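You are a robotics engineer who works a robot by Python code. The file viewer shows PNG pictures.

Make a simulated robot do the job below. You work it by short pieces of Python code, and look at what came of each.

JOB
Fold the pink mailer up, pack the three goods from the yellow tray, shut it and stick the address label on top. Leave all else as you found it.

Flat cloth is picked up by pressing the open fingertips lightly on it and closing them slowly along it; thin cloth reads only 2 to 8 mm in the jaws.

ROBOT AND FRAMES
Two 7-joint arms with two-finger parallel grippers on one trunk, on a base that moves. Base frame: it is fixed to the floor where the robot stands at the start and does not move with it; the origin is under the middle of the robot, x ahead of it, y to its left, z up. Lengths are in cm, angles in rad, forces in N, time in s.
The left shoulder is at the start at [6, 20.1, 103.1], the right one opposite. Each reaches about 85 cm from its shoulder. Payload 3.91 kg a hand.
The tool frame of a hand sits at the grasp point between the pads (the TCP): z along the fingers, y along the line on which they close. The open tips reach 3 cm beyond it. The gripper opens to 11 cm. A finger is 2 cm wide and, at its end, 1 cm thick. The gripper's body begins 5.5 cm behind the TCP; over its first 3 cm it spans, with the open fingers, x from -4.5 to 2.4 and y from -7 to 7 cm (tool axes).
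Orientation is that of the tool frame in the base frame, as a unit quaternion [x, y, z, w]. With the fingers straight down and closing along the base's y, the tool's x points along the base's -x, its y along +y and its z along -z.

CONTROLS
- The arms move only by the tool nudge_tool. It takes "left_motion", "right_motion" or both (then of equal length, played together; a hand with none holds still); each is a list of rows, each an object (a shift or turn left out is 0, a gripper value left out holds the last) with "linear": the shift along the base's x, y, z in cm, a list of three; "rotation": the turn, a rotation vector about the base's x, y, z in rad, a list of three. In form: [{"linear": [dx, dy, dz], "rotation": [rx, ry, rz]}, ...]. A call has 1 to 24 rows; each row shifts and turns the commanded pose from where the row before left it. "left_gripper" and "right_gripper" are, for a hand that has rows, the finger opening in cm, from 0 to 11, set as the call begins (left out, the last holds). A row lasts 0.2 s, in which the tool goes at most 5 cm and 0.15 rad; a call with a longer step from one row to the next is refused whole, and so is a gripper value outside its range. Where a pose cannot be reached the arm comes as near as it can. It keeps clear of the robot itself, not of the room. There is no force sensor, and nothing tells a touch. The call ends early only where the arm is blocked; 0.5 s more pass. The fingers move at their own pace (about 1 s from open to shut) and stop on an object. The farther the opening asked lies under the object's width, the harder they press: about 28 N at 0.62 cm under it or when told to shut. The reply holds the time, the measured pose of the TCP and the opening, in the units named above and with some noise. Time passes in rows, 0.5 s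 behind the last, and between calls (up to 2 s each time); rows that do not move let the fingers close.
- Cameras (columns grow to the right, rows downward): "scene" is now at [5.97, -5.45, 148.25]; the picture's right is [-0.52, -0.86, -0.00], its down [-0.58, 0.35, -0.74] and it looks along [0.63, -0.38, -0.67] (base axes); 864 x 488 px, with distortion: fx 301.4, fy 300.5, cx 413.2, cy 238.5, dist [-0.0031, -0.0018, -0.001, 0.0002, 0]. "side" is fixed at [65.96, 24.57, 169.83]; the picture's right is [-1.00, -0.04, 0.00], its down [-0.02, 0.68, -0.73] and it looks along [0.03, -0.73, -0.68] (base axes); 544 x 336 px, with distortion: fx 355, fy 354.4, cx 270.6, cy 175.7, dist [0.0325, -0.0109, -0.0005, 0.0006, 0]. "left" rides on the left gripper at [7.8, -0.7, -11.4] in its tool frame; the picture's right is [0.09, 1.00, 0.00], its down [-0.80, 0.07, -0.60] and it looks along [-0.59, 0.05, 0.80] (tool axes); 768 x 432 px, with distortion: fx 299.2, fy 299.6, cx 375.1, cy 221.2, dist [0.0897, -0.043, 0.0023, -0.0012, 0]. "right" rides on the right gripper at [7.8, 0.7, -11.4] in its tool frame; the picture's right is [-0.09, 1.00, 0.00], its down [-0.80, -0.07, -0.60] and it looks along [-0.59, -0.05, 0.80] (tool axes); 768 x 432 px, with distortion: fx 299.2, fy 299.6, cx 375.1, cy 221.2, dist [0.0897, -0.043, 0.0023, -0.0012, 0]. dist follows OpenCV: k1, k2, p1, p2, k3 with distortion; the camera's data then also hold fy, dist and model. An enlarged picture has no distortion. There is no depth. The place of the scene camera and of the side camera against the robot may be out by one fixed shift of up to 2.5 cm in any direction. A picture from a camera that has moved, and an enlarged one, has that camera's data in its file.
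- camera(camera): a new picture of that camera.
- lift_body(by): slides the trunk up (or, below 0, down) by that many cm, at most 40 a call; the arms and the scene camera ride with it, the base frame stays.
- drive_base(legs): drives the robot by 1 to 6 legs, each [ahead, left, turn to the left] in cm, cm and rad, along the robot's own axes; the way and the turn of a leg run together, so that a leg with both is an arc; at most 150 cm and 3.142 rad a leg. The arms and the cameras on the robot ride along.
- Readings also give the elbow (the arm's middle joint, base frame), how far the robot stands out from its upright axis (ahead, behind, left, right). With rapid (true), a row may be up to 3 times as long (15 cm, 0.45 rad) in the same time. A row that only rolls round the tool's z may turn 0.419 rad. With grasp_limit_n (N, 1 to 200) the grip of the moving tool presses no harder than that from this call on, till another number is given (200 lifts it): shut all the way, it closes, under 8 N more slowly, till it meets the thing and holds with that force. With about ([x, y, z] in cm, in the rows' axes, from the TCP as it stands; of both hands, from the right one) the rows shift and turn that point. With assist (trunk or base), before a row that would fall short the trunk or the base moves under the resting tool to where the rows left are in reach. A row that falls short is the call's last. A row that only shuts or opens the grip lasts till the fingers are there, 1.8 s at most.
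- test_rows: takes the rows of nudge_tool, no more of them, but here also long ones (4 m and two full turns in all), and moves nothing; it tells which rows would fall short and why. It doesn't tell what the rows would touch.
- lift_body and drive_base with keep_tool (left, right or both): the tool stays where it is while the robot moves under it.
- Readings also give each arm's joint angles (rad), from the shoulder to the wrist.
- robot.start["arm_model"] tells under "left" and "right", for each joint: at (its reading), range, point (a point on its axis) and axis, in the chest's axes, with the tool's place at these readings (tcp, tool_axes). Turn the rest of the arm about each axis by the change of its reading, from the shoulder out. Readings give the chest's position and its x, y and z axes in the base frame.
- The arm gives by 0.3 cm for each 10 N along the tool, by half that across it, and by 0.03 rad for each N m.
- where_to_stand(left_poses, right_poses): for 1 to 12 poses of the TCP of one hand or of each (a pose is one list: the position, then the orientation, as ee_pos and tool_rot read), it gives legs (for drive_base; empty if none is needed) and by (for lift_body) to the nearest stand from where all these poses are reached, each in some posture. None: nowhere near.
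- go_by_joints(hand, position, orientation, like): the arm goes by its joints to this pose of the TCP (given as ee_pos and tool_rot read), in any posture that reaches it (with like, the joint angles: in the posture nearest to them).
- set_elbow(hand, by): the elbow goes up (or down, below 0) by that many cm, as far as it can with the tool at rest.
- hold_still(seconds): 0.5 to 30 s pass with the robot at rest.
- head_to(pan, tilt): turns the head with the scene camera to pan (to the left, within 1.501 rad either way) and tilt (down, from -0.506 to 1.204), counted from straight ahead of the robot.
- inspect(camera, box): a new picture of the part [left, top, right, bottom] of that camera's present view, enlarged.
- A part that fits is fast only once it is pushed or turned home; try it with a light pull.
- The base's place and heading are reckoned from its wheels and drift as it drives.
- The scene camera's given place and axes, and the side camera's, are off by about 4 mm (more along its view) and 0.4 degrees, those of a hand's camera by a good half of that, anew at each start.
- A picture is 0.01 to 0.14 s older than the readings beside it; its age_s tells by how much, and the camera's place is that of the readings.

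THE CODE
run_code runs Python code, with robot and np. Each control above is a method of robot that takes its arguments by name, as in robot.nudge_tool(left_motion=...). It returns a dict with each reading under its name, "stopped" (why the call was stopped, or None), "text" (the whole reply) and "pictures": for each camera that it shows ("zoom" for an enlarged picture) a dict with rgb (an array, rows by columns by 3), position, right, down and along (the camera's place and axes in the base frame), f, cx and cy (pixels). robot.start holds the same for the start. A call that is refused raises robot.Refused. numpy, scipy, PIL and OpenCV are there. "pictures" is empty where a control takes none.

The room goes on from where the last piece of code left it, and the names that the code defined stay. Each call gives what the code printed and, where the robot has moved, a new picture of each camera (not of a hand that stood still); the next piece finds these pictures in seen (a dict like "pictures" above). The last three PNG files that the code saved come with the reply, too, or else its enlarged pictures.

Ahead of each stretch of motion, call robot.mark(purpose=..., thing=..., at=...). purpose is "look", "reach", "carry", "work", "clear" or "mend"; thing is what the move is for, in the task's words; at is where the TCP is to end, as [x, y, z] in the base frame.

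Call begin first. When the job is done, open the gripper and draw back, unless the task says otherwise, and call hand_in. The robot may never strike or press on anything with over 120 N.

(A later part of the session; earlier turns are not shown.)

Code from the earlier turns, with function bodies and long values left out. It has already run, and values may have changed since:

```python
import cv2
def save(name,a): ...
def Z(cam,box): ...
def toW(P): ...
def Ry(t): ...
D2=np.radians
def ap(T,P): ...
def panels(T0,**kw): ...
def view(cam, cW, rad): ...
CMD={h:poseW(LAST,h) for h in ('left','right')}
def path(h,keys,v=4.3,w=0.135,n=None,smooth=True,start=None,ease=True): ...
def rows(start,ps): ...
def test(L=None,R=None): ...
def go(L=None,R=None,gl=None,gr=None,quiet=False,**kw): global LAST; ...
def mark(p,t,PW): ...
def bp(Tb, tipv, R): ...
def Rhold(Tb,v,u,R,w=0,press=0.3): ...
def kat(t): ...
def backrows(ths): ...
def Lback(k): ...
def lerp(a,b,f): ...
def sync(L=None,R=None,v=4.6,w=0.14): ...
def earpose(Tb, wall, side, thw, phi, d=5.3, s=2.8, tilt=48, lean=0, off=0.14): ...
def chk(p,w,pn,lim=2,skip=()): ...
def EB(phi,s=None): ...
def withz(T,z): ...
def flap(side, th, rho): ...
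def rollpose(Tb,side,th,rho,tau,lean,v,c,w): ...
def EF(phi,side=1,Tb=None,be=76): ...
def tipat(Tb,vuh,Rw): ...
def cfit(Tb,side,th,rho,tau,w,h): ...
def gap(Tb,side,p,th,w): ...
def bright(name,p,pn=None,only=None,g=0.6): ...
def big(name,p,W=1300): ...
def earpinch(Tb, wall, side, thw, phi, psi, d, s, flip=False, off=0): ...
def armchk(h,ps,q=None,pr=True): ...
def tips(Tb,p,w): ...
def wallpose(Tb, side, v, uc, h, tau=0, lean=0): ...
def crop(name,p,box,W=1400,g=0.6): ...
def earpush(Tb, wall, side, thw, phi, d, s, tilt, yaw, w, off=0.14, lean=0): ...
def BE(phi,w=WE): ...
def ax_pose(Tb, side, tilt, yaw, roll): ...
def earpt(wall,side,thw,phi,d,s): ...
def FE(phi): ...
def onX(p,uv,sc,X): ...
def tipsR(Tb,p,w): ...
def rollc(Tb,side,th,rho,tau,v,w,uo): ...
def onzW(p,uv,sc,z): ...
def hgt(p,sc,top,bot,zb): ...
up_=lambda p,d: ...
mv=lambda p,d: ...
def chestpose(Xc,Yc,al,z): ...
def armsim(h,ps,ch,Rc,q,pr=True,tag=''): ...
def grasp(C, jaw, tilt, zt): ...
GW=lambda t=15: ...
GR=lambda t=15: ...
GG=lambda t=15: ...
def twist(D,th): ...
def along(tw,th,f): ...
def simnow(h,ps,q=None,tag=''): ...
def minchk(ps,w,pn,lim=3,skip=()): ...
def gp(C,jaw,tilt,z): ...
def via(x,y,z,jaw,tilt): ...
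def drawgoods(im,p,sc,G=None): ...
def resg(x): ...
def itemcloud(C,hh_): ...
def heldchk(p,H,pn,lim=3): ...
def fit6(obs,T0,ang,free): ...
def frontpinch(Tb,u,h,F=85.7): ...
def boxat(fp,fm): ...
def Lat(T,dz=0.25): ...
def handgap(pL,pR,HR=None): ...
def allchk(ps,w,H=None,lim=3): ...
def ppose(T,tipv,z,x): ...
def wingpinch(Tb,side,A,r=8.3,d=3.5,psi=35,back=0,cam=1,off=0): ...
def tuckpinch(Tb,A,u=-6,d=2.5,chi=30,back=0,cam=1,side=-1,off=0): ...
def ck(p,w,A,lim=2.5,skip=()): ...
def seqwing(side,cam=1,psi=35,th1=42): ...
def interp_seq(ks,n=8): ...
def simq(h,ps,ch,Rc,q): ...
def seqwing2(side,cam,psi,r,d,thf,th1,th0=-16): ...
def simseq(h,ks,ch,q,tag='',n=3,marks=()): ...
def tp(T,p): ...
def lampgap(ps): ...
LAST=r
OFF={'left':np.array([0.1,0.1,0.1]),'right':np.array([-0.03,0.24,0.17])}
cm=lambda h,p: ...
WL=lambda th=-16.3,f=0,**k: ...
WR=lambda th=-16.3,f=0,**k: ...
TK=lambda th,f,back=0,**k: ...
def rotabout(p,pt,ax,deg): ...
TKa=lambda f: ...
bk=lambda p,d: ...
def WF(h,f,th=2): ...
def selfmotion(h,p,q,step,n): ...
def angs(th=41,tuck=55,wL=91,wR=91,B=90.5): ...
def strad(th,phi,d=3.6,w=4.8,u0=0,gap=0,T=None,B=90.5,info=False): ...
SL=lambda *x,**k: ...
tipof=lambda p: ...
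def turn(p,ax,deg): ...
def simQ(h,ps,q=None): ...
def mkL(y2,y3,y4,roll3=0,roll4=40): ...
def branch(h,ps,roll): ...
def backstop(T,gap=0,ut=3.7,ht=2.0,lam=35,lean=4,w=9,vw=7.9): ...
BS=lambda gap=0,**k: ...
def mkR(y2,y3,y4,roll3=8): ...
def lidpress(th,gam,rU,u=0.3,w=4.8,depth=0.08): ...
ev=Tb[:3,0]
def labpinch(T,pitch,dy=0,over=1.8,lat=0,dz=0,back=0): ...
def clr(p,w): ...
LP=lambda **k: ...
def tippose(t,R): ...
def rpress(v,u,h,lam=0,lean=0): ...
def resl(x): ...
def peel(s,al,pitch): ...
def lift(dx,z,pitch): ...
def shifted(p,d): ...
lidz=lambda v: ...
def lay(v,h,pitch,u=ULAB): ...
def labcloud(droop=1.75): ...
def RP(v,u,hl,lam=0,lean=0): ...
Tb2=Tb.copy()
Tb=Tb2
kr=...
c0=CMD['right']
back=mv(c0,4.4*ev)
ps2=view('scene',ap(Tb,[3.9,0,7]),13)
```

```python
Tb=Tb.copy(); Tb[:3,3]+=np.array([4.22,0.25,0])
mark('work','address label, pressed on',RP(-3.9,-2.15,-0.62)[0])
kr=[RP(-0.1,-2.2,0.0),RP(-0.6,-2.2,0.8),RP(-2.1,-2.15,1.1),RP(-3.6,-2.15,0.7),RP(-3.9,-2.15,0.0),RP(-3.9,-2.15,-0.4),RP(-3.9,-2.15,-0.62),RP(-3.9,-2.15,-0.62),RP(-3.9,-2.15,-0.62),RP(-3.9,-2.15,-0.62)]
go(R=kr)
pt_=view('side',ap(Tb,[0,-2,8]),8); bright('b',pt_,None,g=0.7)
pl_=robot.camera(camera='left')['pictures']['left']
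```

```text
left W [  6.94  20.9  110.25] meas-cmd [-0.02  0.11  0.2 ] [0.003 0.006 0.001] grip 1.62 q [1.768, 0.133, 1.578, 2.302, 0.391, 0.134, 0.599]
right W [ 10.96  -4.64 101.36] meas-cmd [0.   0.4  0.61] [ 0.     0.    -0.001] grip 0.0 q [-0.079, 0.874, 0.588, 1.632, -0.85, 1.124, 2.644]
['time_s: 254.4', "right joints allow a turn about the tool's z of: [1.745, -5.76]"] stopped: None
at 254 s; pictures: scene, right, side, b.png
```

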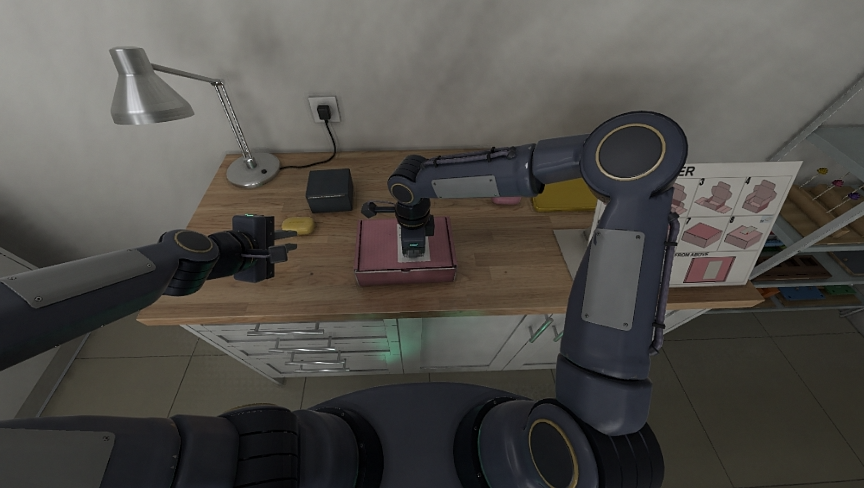

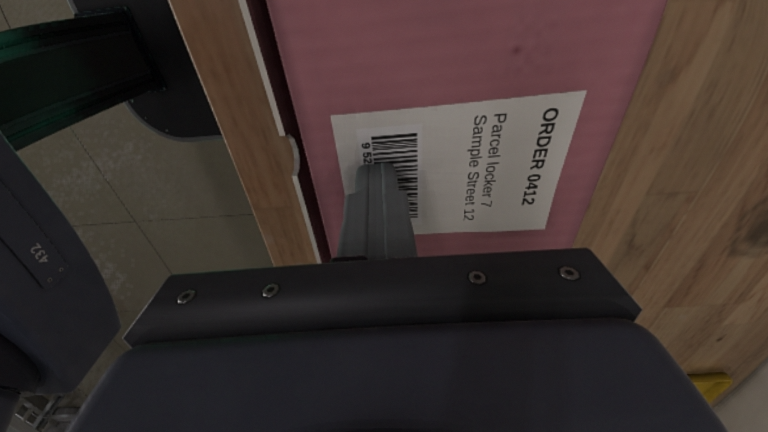

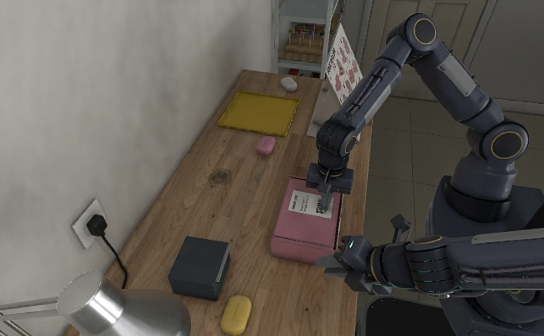

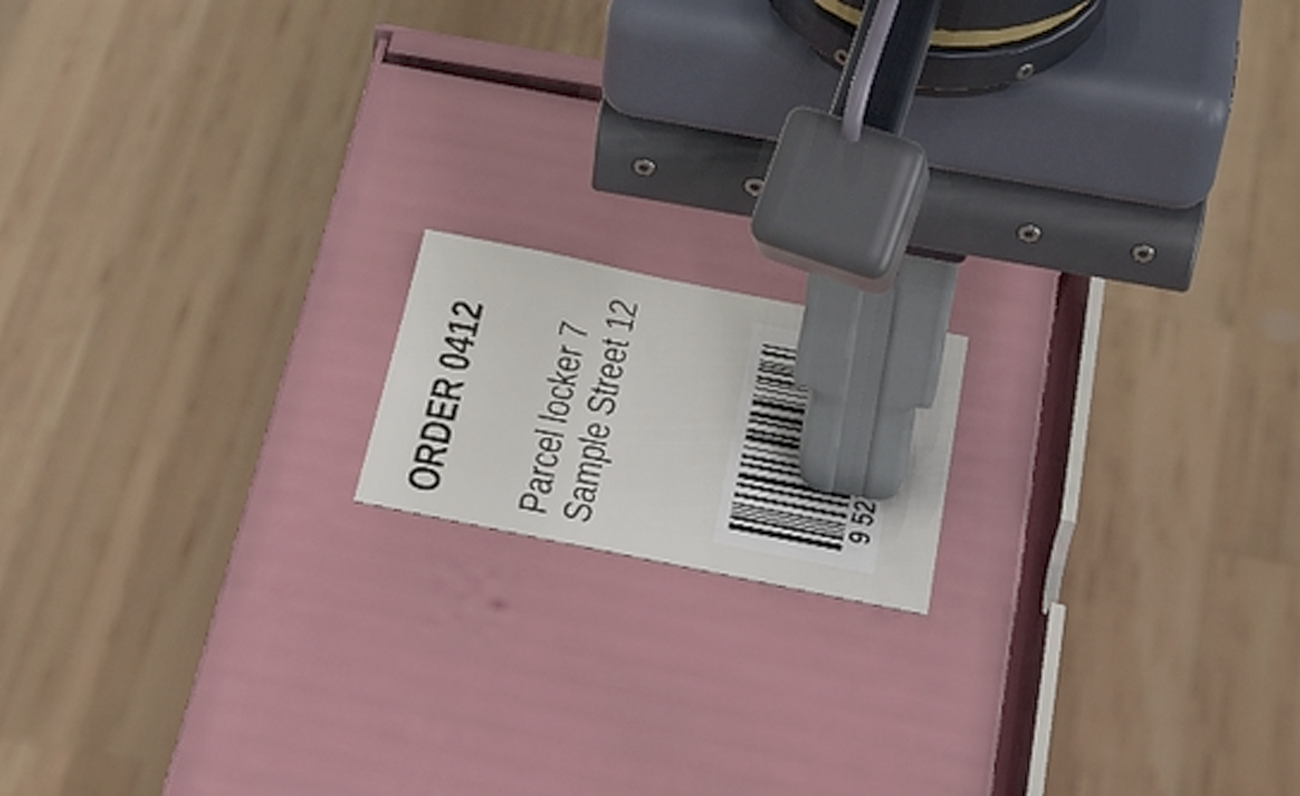

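```python
kr=[RP(-3.9,-2.2,0.2),RP(-3.9,-2.6,1.8),RP(-3.9,-4.2,4.0),RP(-3.9,-6.5,6.0)]
mark('clear','mailer',kr[-1][0])
go(R=kr)
pr_=Z('right',[300,40,620,260]); bright('a',pr_,None,g=0.9)
pt_=view('side',ap(Tb,[0,-2,7.5]),6); bright('b',pt_,None,g=1.0)
ps2=view('scene',ap(Tb,[0,0,7]),11); bright('c',ps2,None,g=0.9)
```

```text
left W [  6.93  20.89 110.09] meas-cmd [-0.03  0.1   0.04] [0.003 0.006 0.001] grip 1.62 q [1.787, 0.131, 1.597, 2.302, 0.391, 0.138, 0.599]
right W [ 10.91  -8.82 107.69] meas-cmd [-0.12  0.56  0.32] [ 0.001  0.002 -0.001] grip 0.0 q [0.012, 0.703, 0.658, 1.646, -0.75, 1.237, 2.517]
['time_s: 255.7', "right joints allow a turn about the tool's z of: [1.92, -5.76]"] stopped: None
at 256 s; pictures: scene, right, side, a.png, b.png, c.png
```

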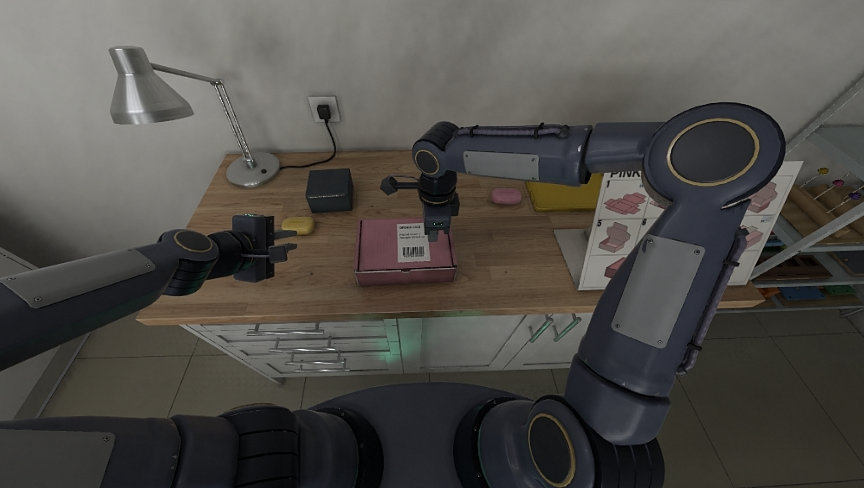

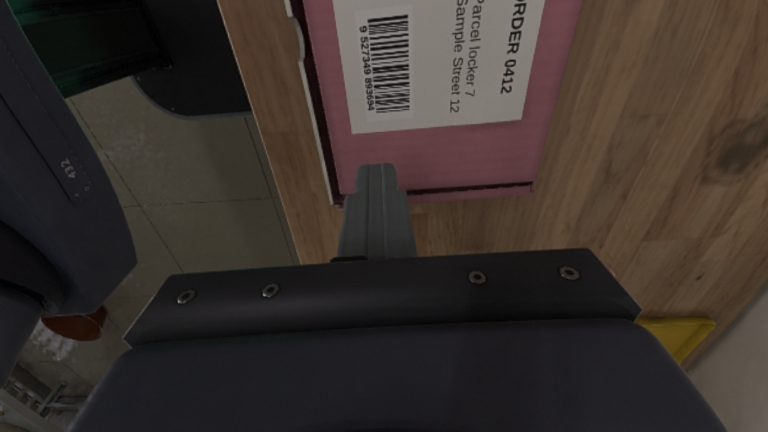

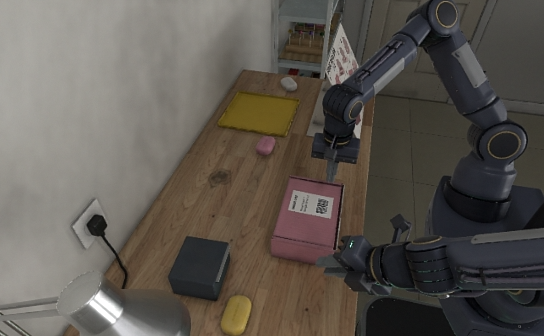

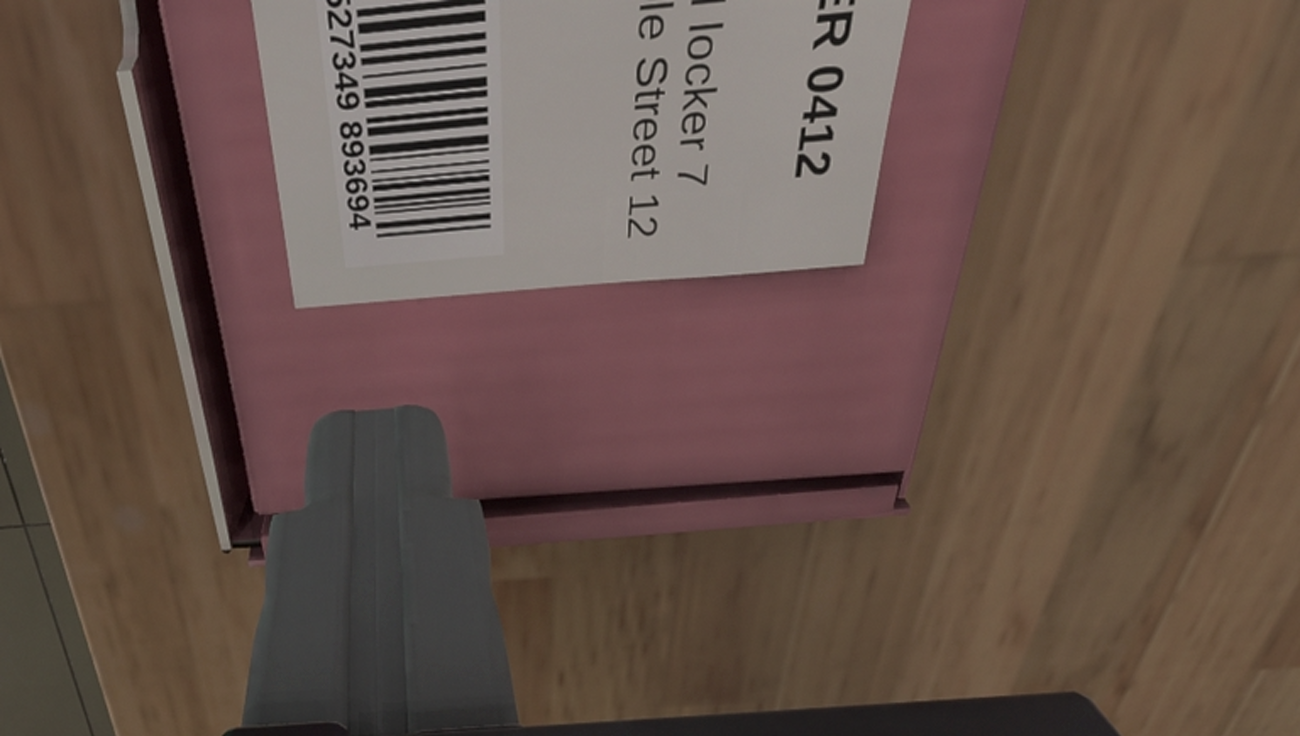

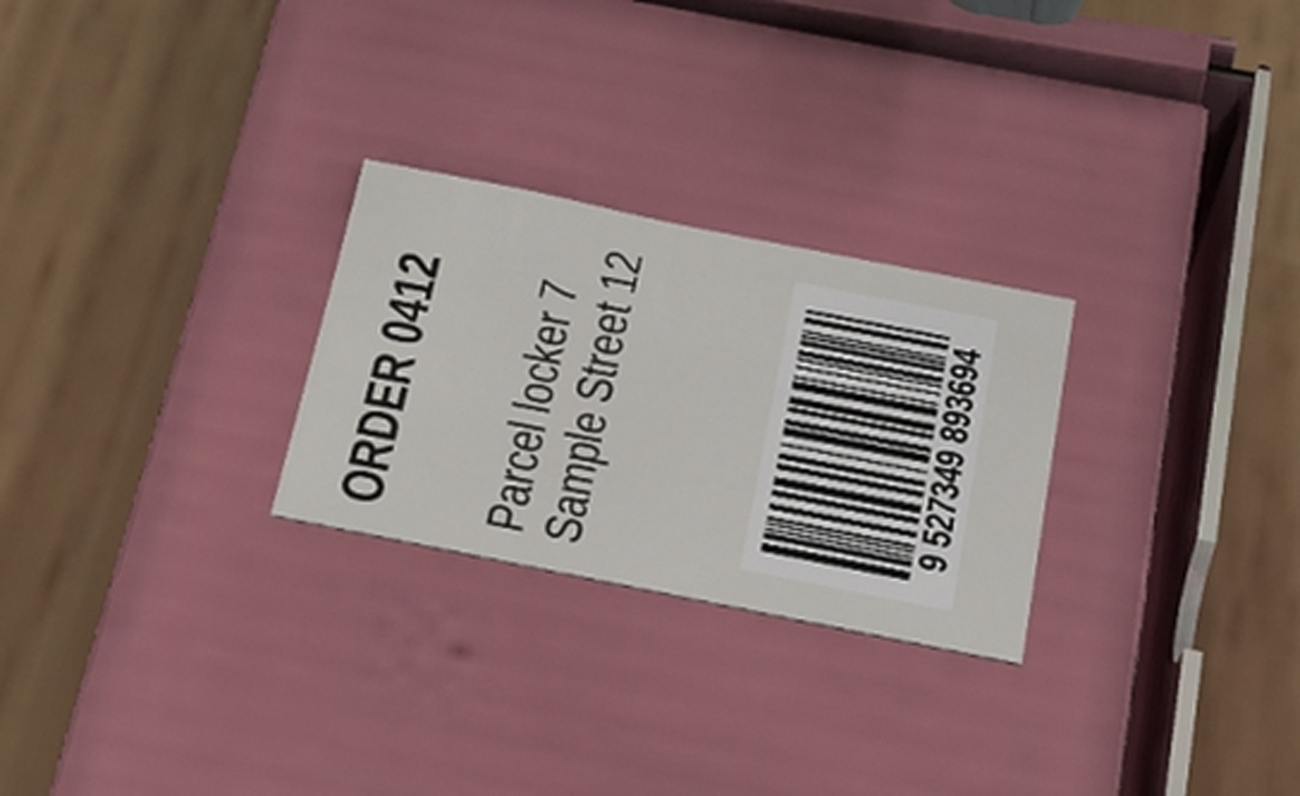

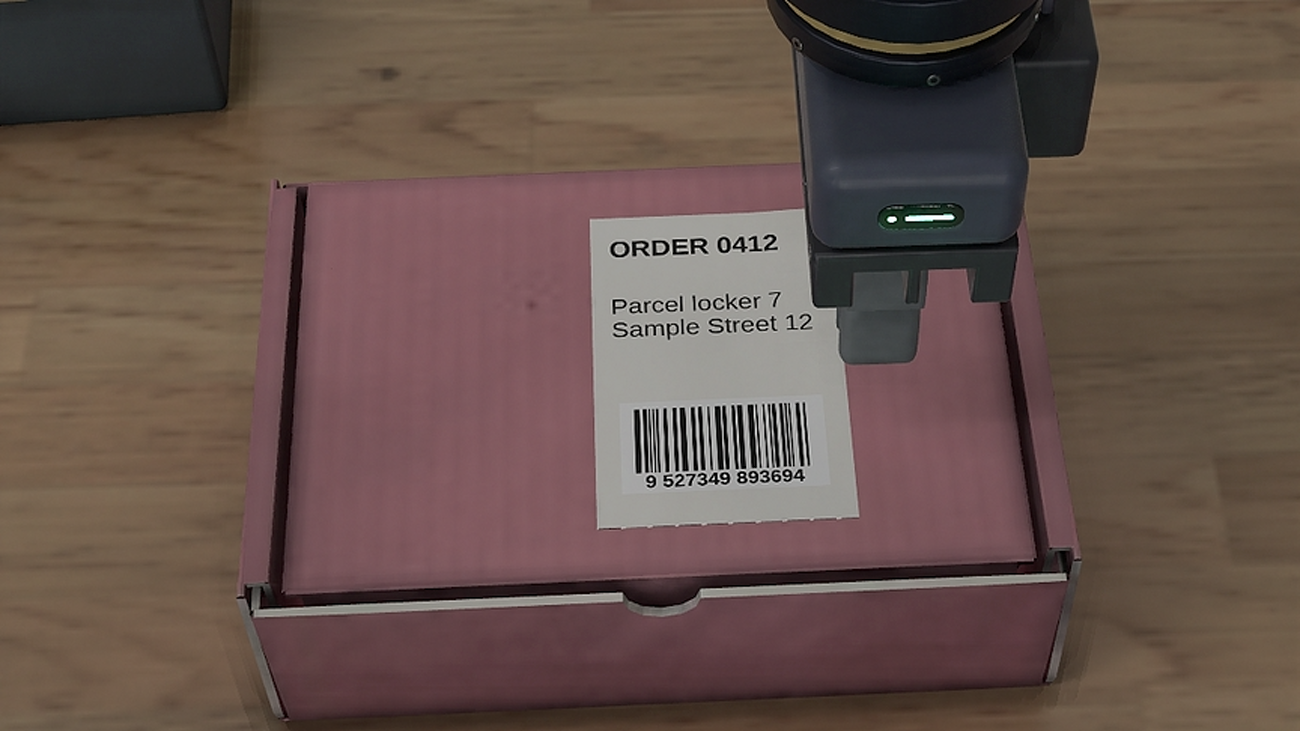

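```python
def enh(name,p,n=4,lo=2,hi=98,cam=None,box=None):
    im=np.mean([ (Z(cam,box)['rgb']).astype(float) for _ in range(n)],0); g=im[...,0]*0.5+im[...,1]*0.25+im[...,2]*0.25
    pink=(im[...,0]-im[...,1])>25; a0,a1=np.percentile(g[pink],[lo,hi]); out=np.clip((g-a0)/(a1-a0)*180+40,0,255)
    save(name+'.png',cv2.resize(np.dstack([out]*3),(1300,int(1300*out.shape[0]/out.shape[1])),interpolation=cv2.INTER_CUBIC))
enh('a',None,cam='right',box=[330,0,590,170])
enh('b',None,cam='side',box=[278,182,344,224])
pr_=Z('right',[440,70,560,150]); bright('c',pr_,None,g=0.8)
```

```text
at 256 s; pictures: a.png, b.png, c.png
```

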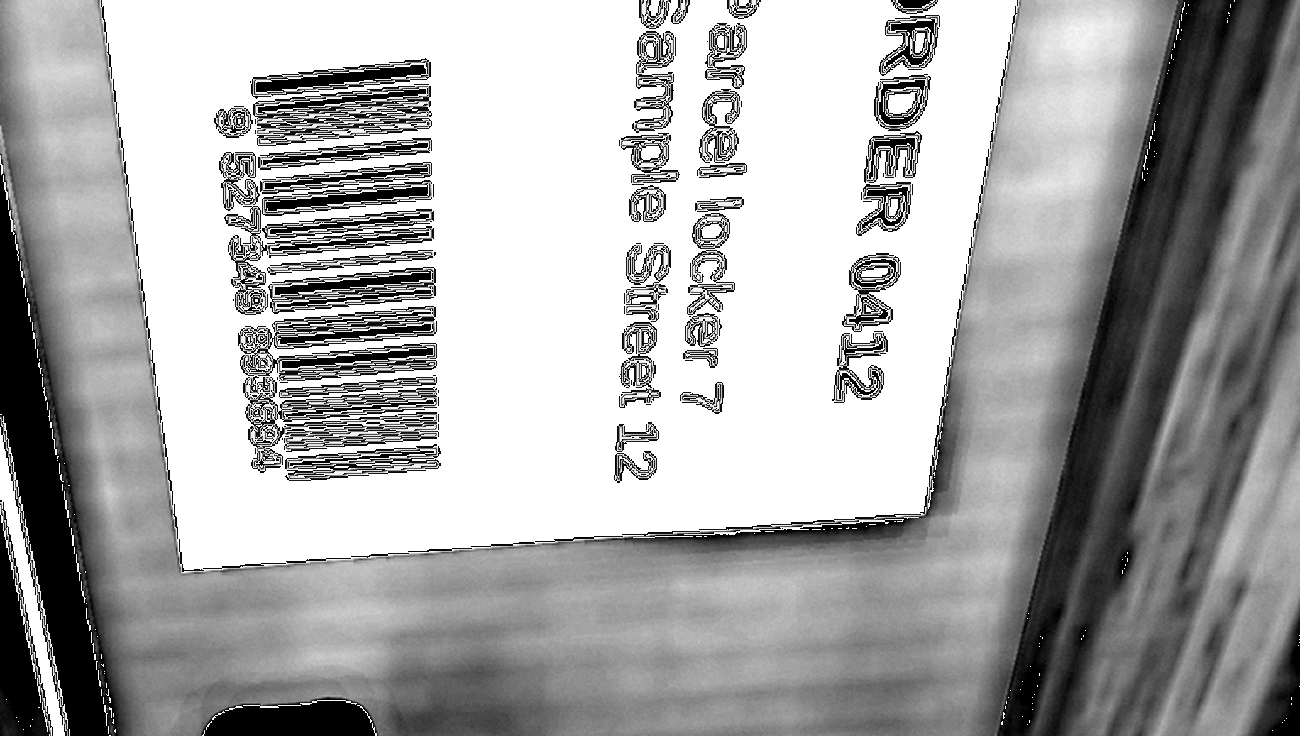

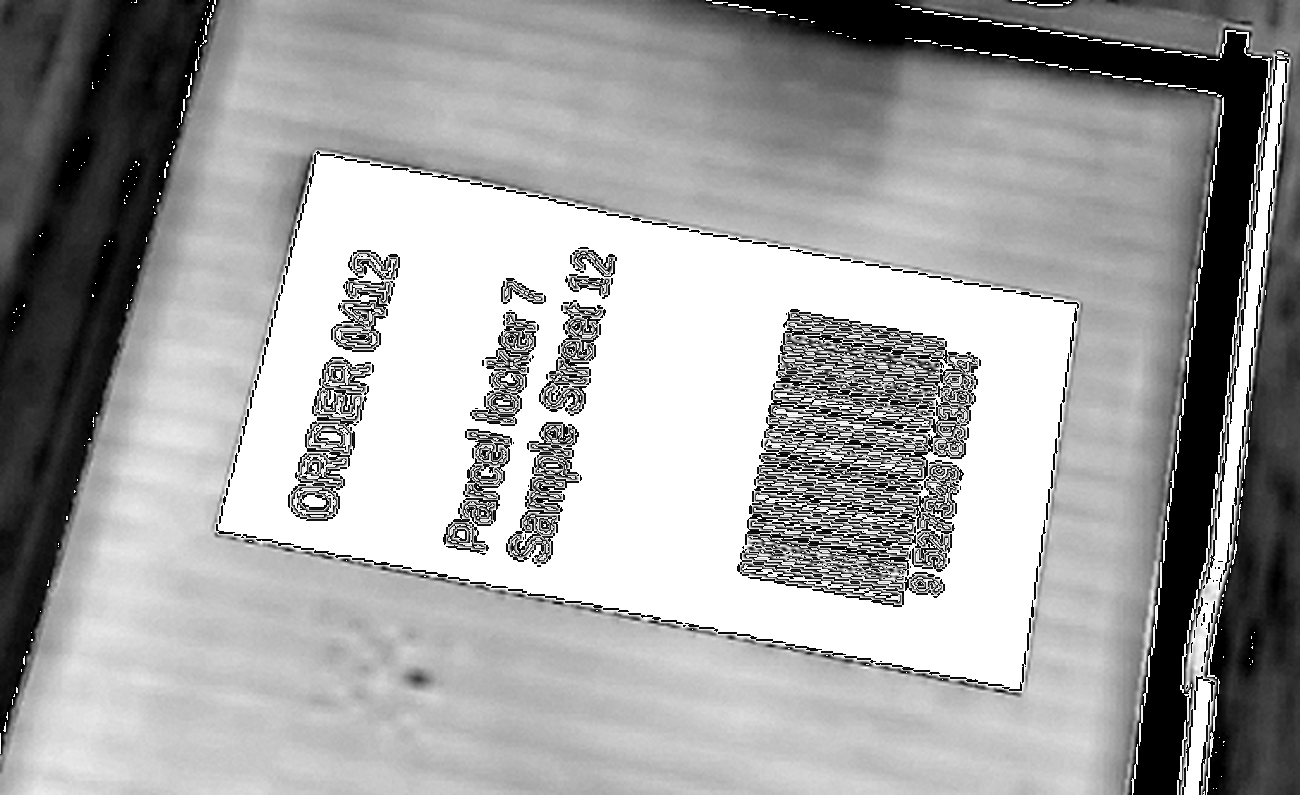

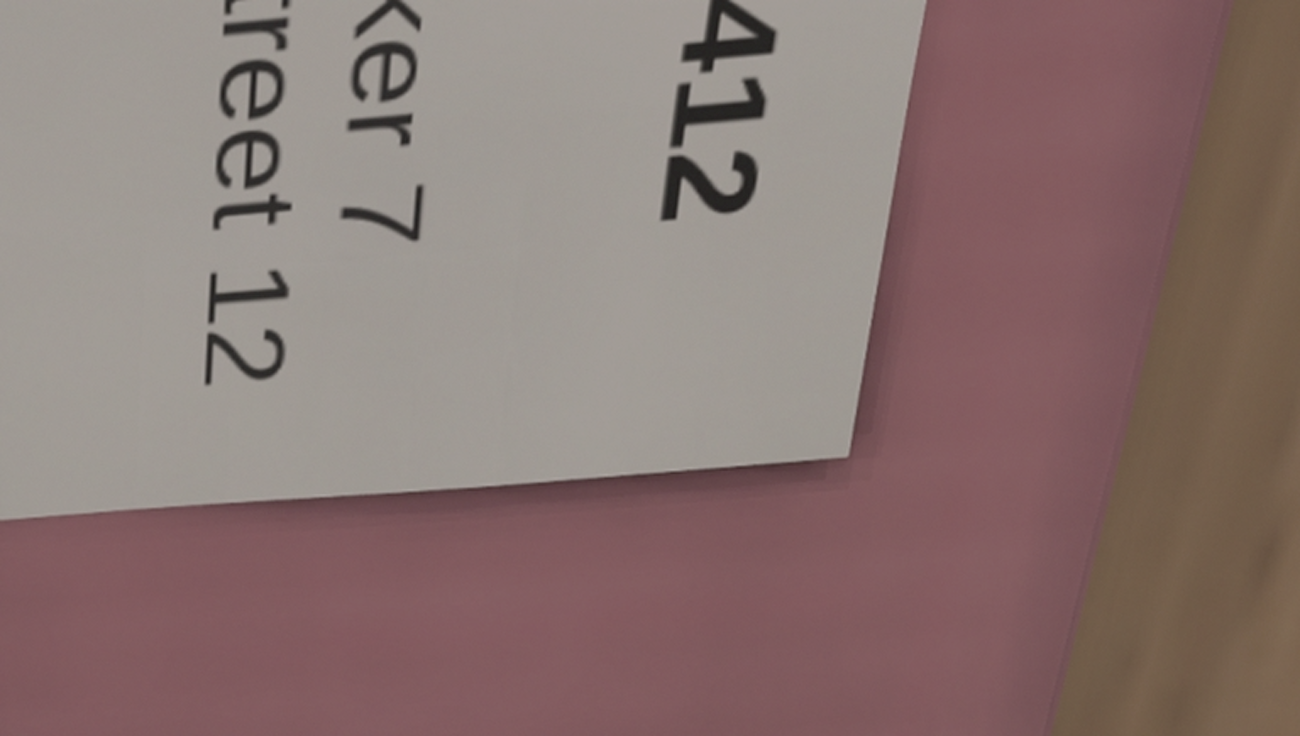

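```python
ps2=view('scene',ap(Tb,[0,0,7]),11); s1=1300/ps2['rgb'].shape[1]; Ti=np.linalg.inv(Tb)
pr0=robot.camera(camera='right')['pictures']['right']
for uv in ((352,133),(522,120)): print(ap(Ti,onzW(pr0,uv,1,lidz(0)-0.2)).round(2))
OFF['right']=np.array([-0.03,0.36,0.11])
def RQ(v,hl,u=-2.05):
    return cm('right',bp(Tb,[v,u,lidz(v)-91.2+hl],Ry(D2(-2))@np.array([[-1.,0,0],[0,1,0],[0,0,-1]])))
kr=path('right',[RQ(4.0,1.6)]); kr+=[RQ(4.0,0.6),RQ(4.0,-0.1),RQ(4.0,-0.5),RQ(4.0,-0.75),RQ(4.0,-0.75),RQ(4.0,-0.75)]
print(len(kr)); simnow('right',kr)
t_=robot.test_rows(right_motion=rows(CMD['right'],kr))['text']; print(t_)
if 'every row is in reach' in t_:
    mark('work','address label, corners pressed on',kr[-1][0])
    go(R=kr,gr=4.0)
    pt_=view('side',ap(Tb,[0,-2,8]),8); bright('b',pt_,None,g=0.8)
```

```text
[-5.62 -6.    7.21]
[ 5.92 -6.21  7.21]
19
 right err 0.00 marg 0.57 card 20.0 q4min 1.33 |q6|min 1.24 q [ 0.05  1.09  0.81  1.35 -1.08  1.32  1.  ] elb [  2. -31. 129.] wr [ 18.  -5. 121.]
every row is in reach
left W [  6.88  20.91 110.09] meas-cmd [-0.08  0.12  0.04] [0.003 0.006 0.001] grip 1.62 q [1.777, 0.133, 1.587, 2.304, 0.391, 0.134, 0.599]
right W [ 18.91  -4.41 101.41] meas-cmd [0.13 0.49 0.52] [-0.002 -0.002 -0.002] grip 4.05 q [0.037, 1.082, 0.817, 1.34, -1.075, 1.332, 1.004]
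['time_s: 259.5', "right joints allow a turn about the tool's z of: [3.142, -4.014]"] stopped: None
at 260 s; pictures: scene, right, side, b.png
```

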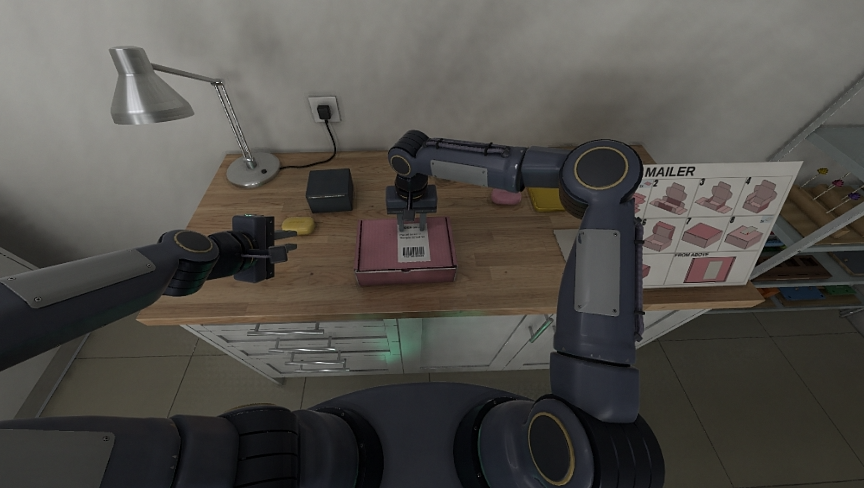

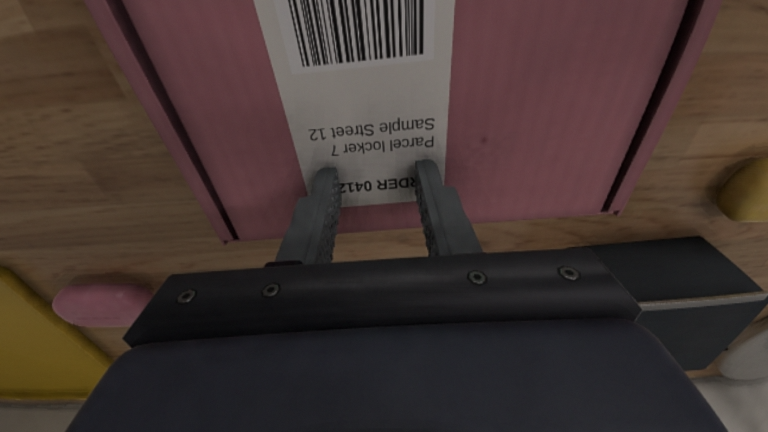

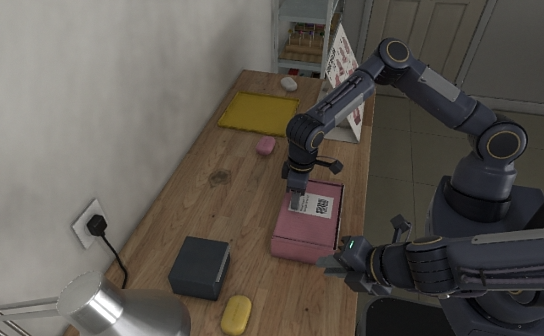

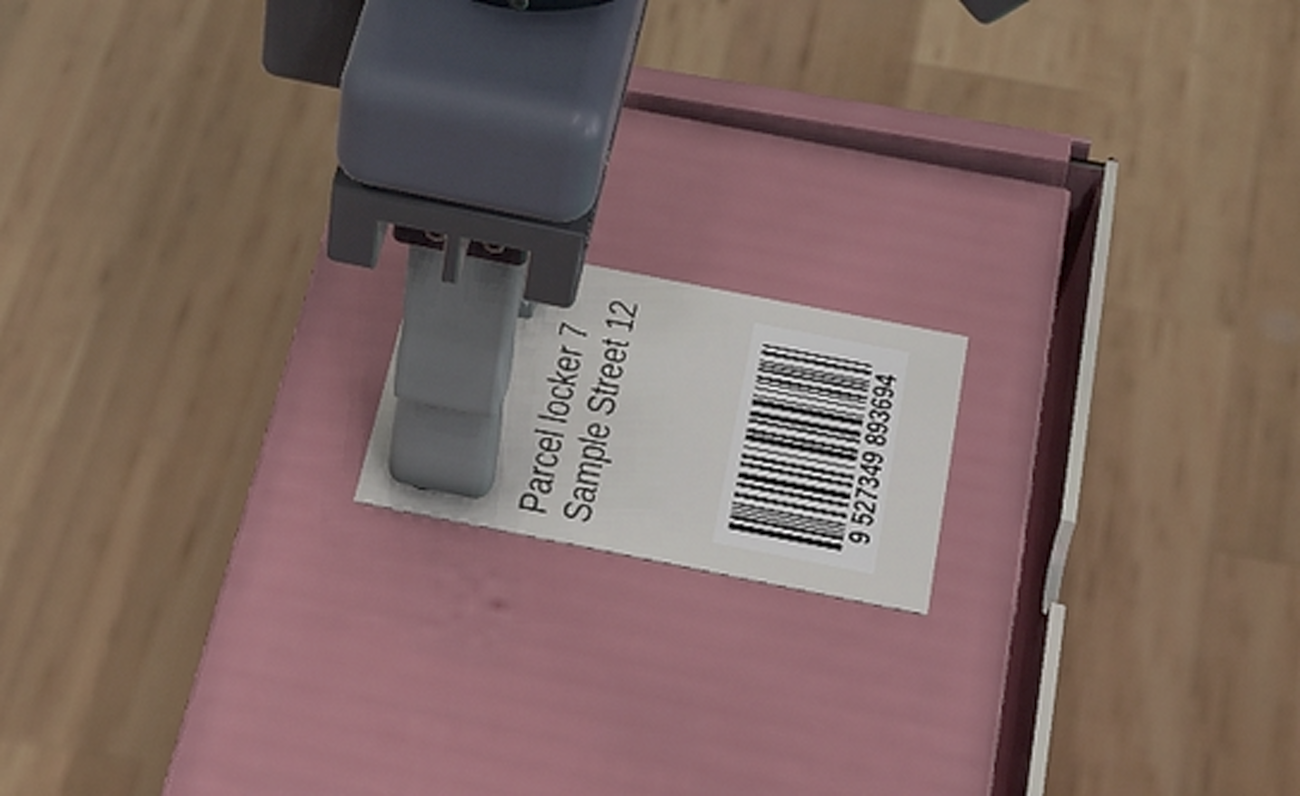

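```python
def hop(v0,v1,d): return [RQ(v0,0.0,-2.15),RQ(v0+0.15*(v1-v0),0.8,-2.15),RQ((v0+v1)/2,1.1,-2.15),RQ(v1-0.08*(v1-v0),0.7,-2.15),RQ(v1,0.0,-2.15),RQ(v1,-0.45,-2.15)]+[RQ(v1,d,-2.15)]*3
kr=hop(4.0,0.0,-0.8); mark('work','address label, edges pressed on',kr[-1][0]); go(R=kr)
pt_=view('side',ap(Tb,[0,-2,8]),7); bright('b',pt_,None,g=0.8)
pr_=Z('right',[280,120,480,250]); bright('a',pr_,None,g=0.7)
```

```text
left W [  6.9   20.88 110.09] meas-cmd [-0.06  0.09  0.04] [0.003 0.006 0.001] grip 1.62 q [1.785, 0.131, 1.597, 2.302, 0.391, 0.136, 0.599]
right W [ 14.89  -4.7  101.4 ] meas-cmd [0.11 0.36 0.7 ] [ 0.    -0.003 -0.004] grip 3.97 q [0.061, 1.016, 0.827, 1.513, -1.072, 1.281, 1.11]
['time_s: 261.4', "right joints allow a turn about the tool's z of: [3.316, -4.189]"] stopped: None
at 261 s; pictures: scene, right, side, b.png, a.png
```

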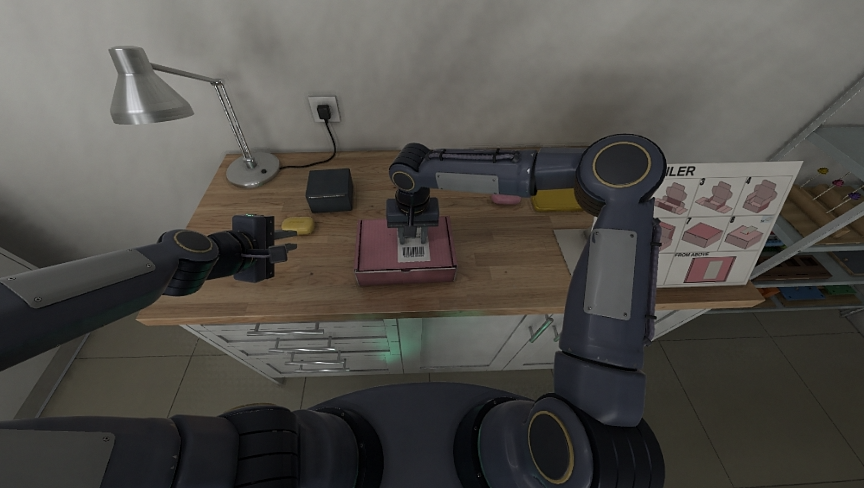

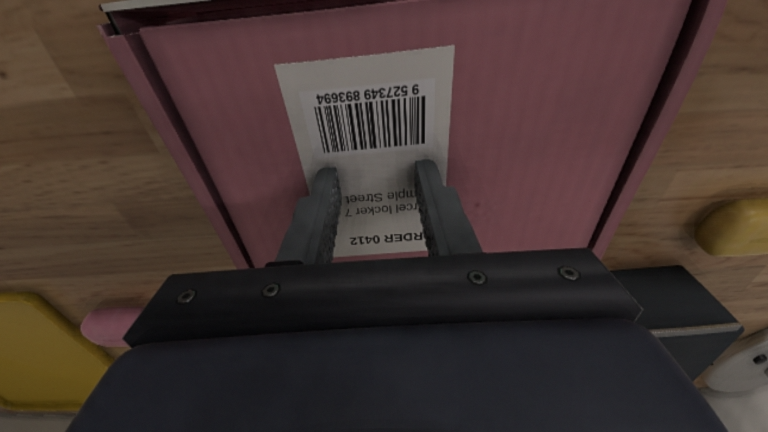

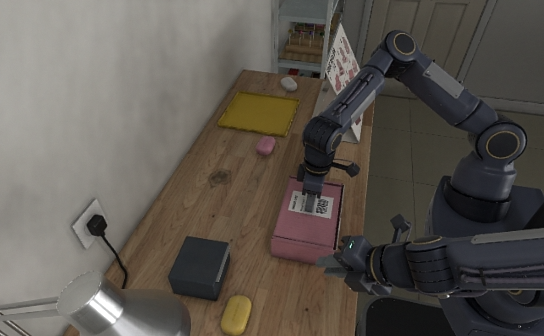

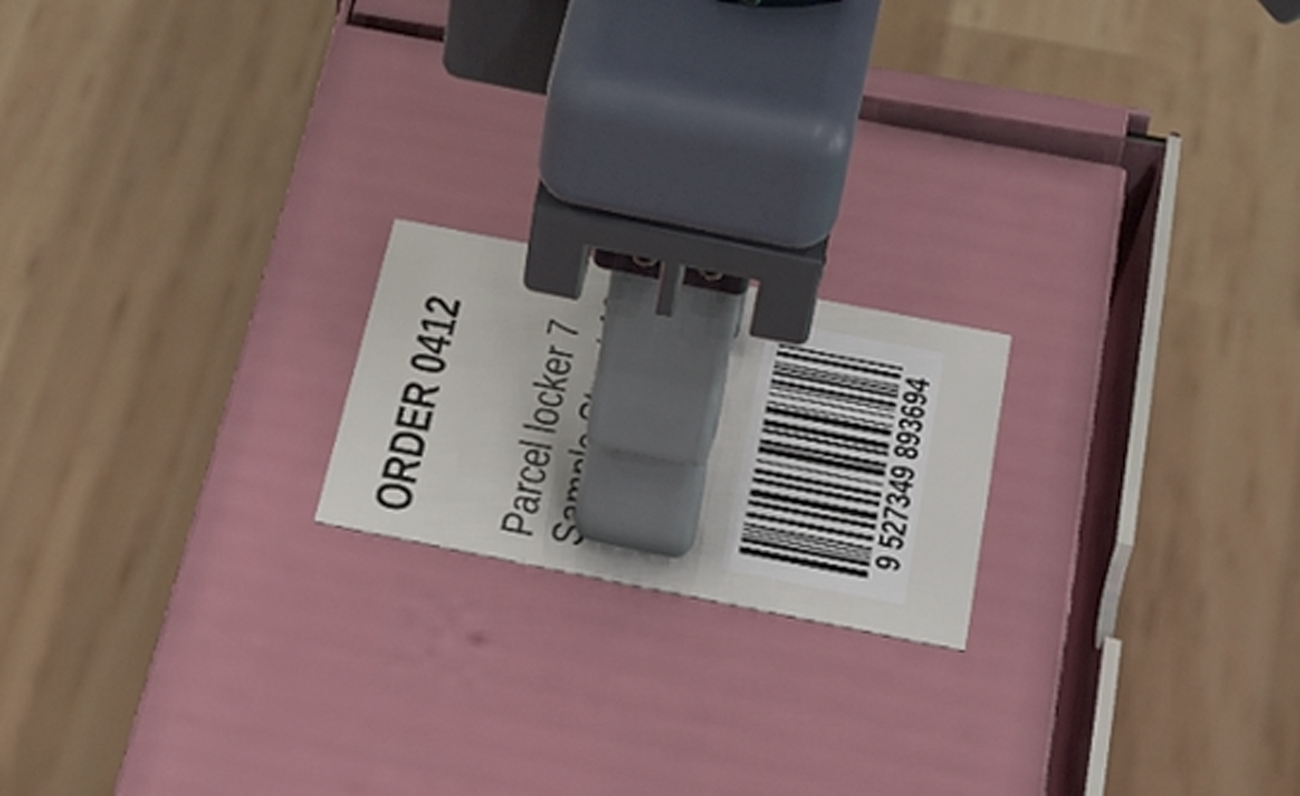

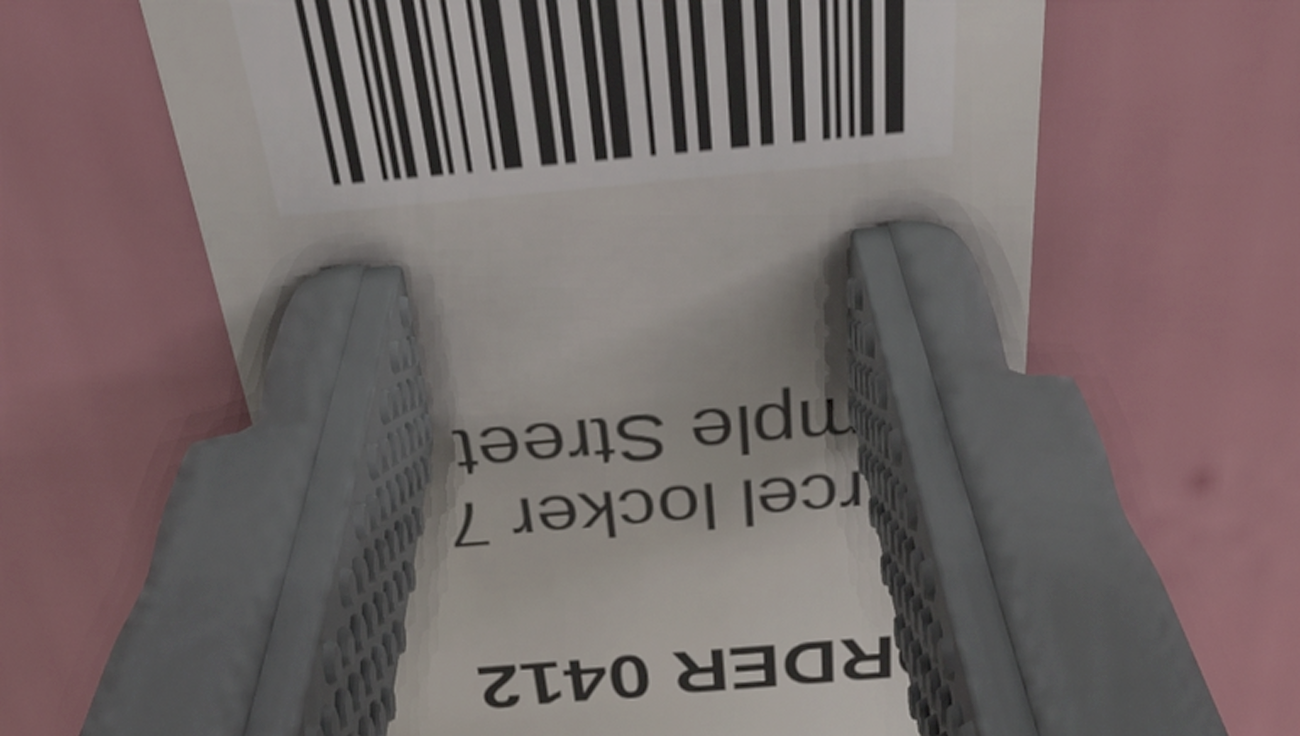

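```python
kr=hop(0.0,-3.9,-0.78); mark('work','address label, corners pressed on',kr[-1][0]); go(R=kr)
c0=CMD['right']; Rend=(np.array([2.0,-22,116]),Ry(D2(-12))@c0[1])
kR=[up_(c0,1.5),mv(c0,(-1.0,-2.0,6.5)),Rend]; pR=[up_(c0,0.9)]+path('right',kR,start=up_(c0,0.9))
simnow('right',pR); test(R=pR)
mark('clear','mailer',Rend[0])
go(R=pR[:2],quiet=True)
Lend2=mv(CMD['left'],(-1.5,3,3)); pL=path('left',[Lend2],n=len(pR)-2); test(pL,pR[2:])
```

```text
left W [  6.88  20.9  110.1 ] meas-cmd [-0.08  0.11  0.05] [0.003 0.006 0.001] grip 1.62 q [1.782, 0.131, 1.592, 2.302, 0.391, 0.136, 0.599]
right W [ 10.82  -4.77 101.19] meas-cmd [-0.06  0.35  0.6 ] [-0.    -0.001 -0.002] grip 3.97 q [0.075, 0.963, 0.843, 1.663, -1.068, 1.236, 1.208]
['time_s: 263.3', "right joints allow a turn about the tool's z of: [3.316, -4.363]"] stopped: None
 right err 0.00 marg 0.59 card 22.0 q4min 1.66 |q6|min 0.98 q [ 1.07 -0.14  1.32  2.07 -0.32  0.98  0.39] elb [-30. -32. 147.] wr [ -3. -22. 136.]
8 rows: every row is in reach
6 rows: every row is in reach
at 264 s; pictures: scene, right, side
```

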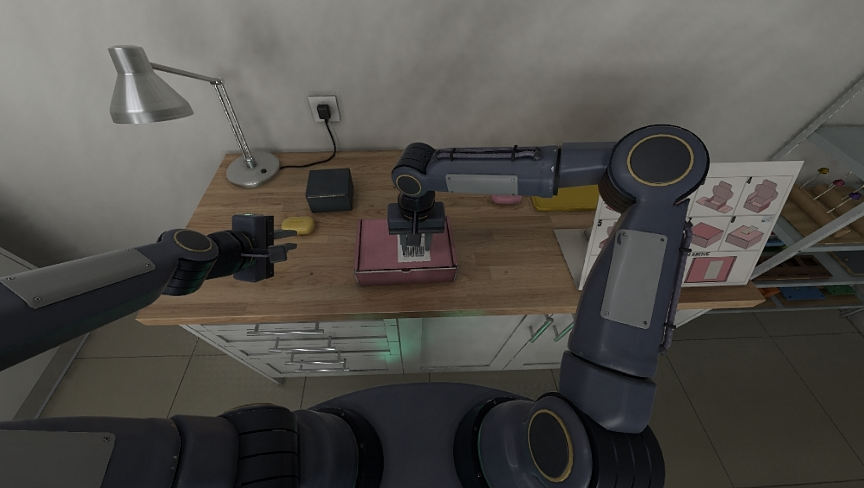

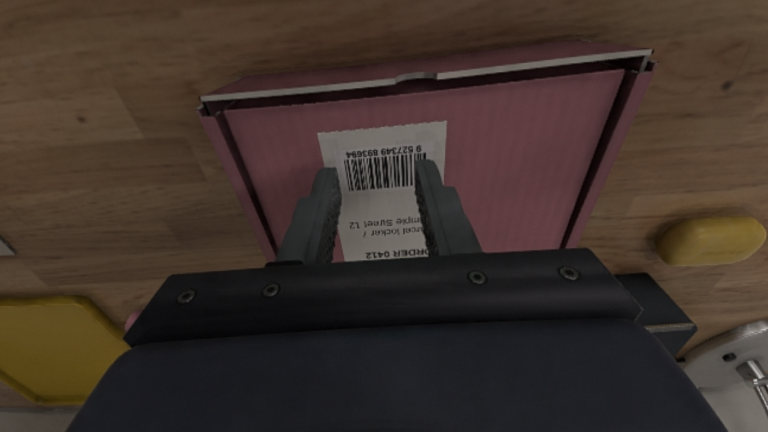

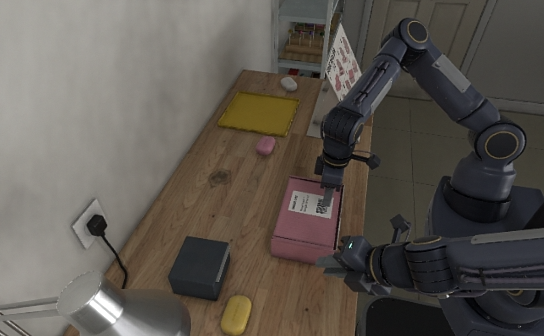

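```python
Rend=(np.array([9.0,-25,113]),Ry(D2(-5))@c0[1]); pR=path('right',[mv(c0,(-0.3,-3.0,8.0)),Rend]); simnow('right',pR)
mark('clear','mailer',Rend[0])
go([CMD['left']]*len(pR),pR,gl=8.0,gr=8.0)
ps2=view('scene',ap(Tb,[0,0,7]),11); bright('a',ps2,None,g=0.8)
pt_=view('side',ap(Tb,[0,0,6]),13); bright('b',pt_,None,g=0.8)
enh('c',None,cam='side',box=[278,182,344,224])
```

```text
right err 0.00 marg 0.64 card 17.6 q4min 1.65 |q6|min 1.26 q [ 0.75  0.42  1.16  1.83 -0.81  1.26  0.67] elb [-18. -44. 140.] wr [  7. -25. 133.]
left W [  6.9   20.87 110.19] meas-cmd [-0.06  0.09  0.14] [0.006 0.008 0.004] grip 8.04 q [1.782, 0.122, 1.593, 2.299, 0.394, 0.143, 0.602]
right W [  9.11 -24.38 113.12] meas-cmd [0.11 0.62 0.12] [0.003 0.004 0.002] grip 7.99 q [0.723, 0.428, 1.143, 1.824, -0.801, 1.271, 0.681]
['time_s: 266.1', "left joints allow a turn about the tool's z of: [5.236, -3.316]", "right joints allow a turn about the tool's z of: [2.443, -4.014]"] stopped: None
at 266 s; pictures: scene, right, left, side, a.png, b.png, c.png
```

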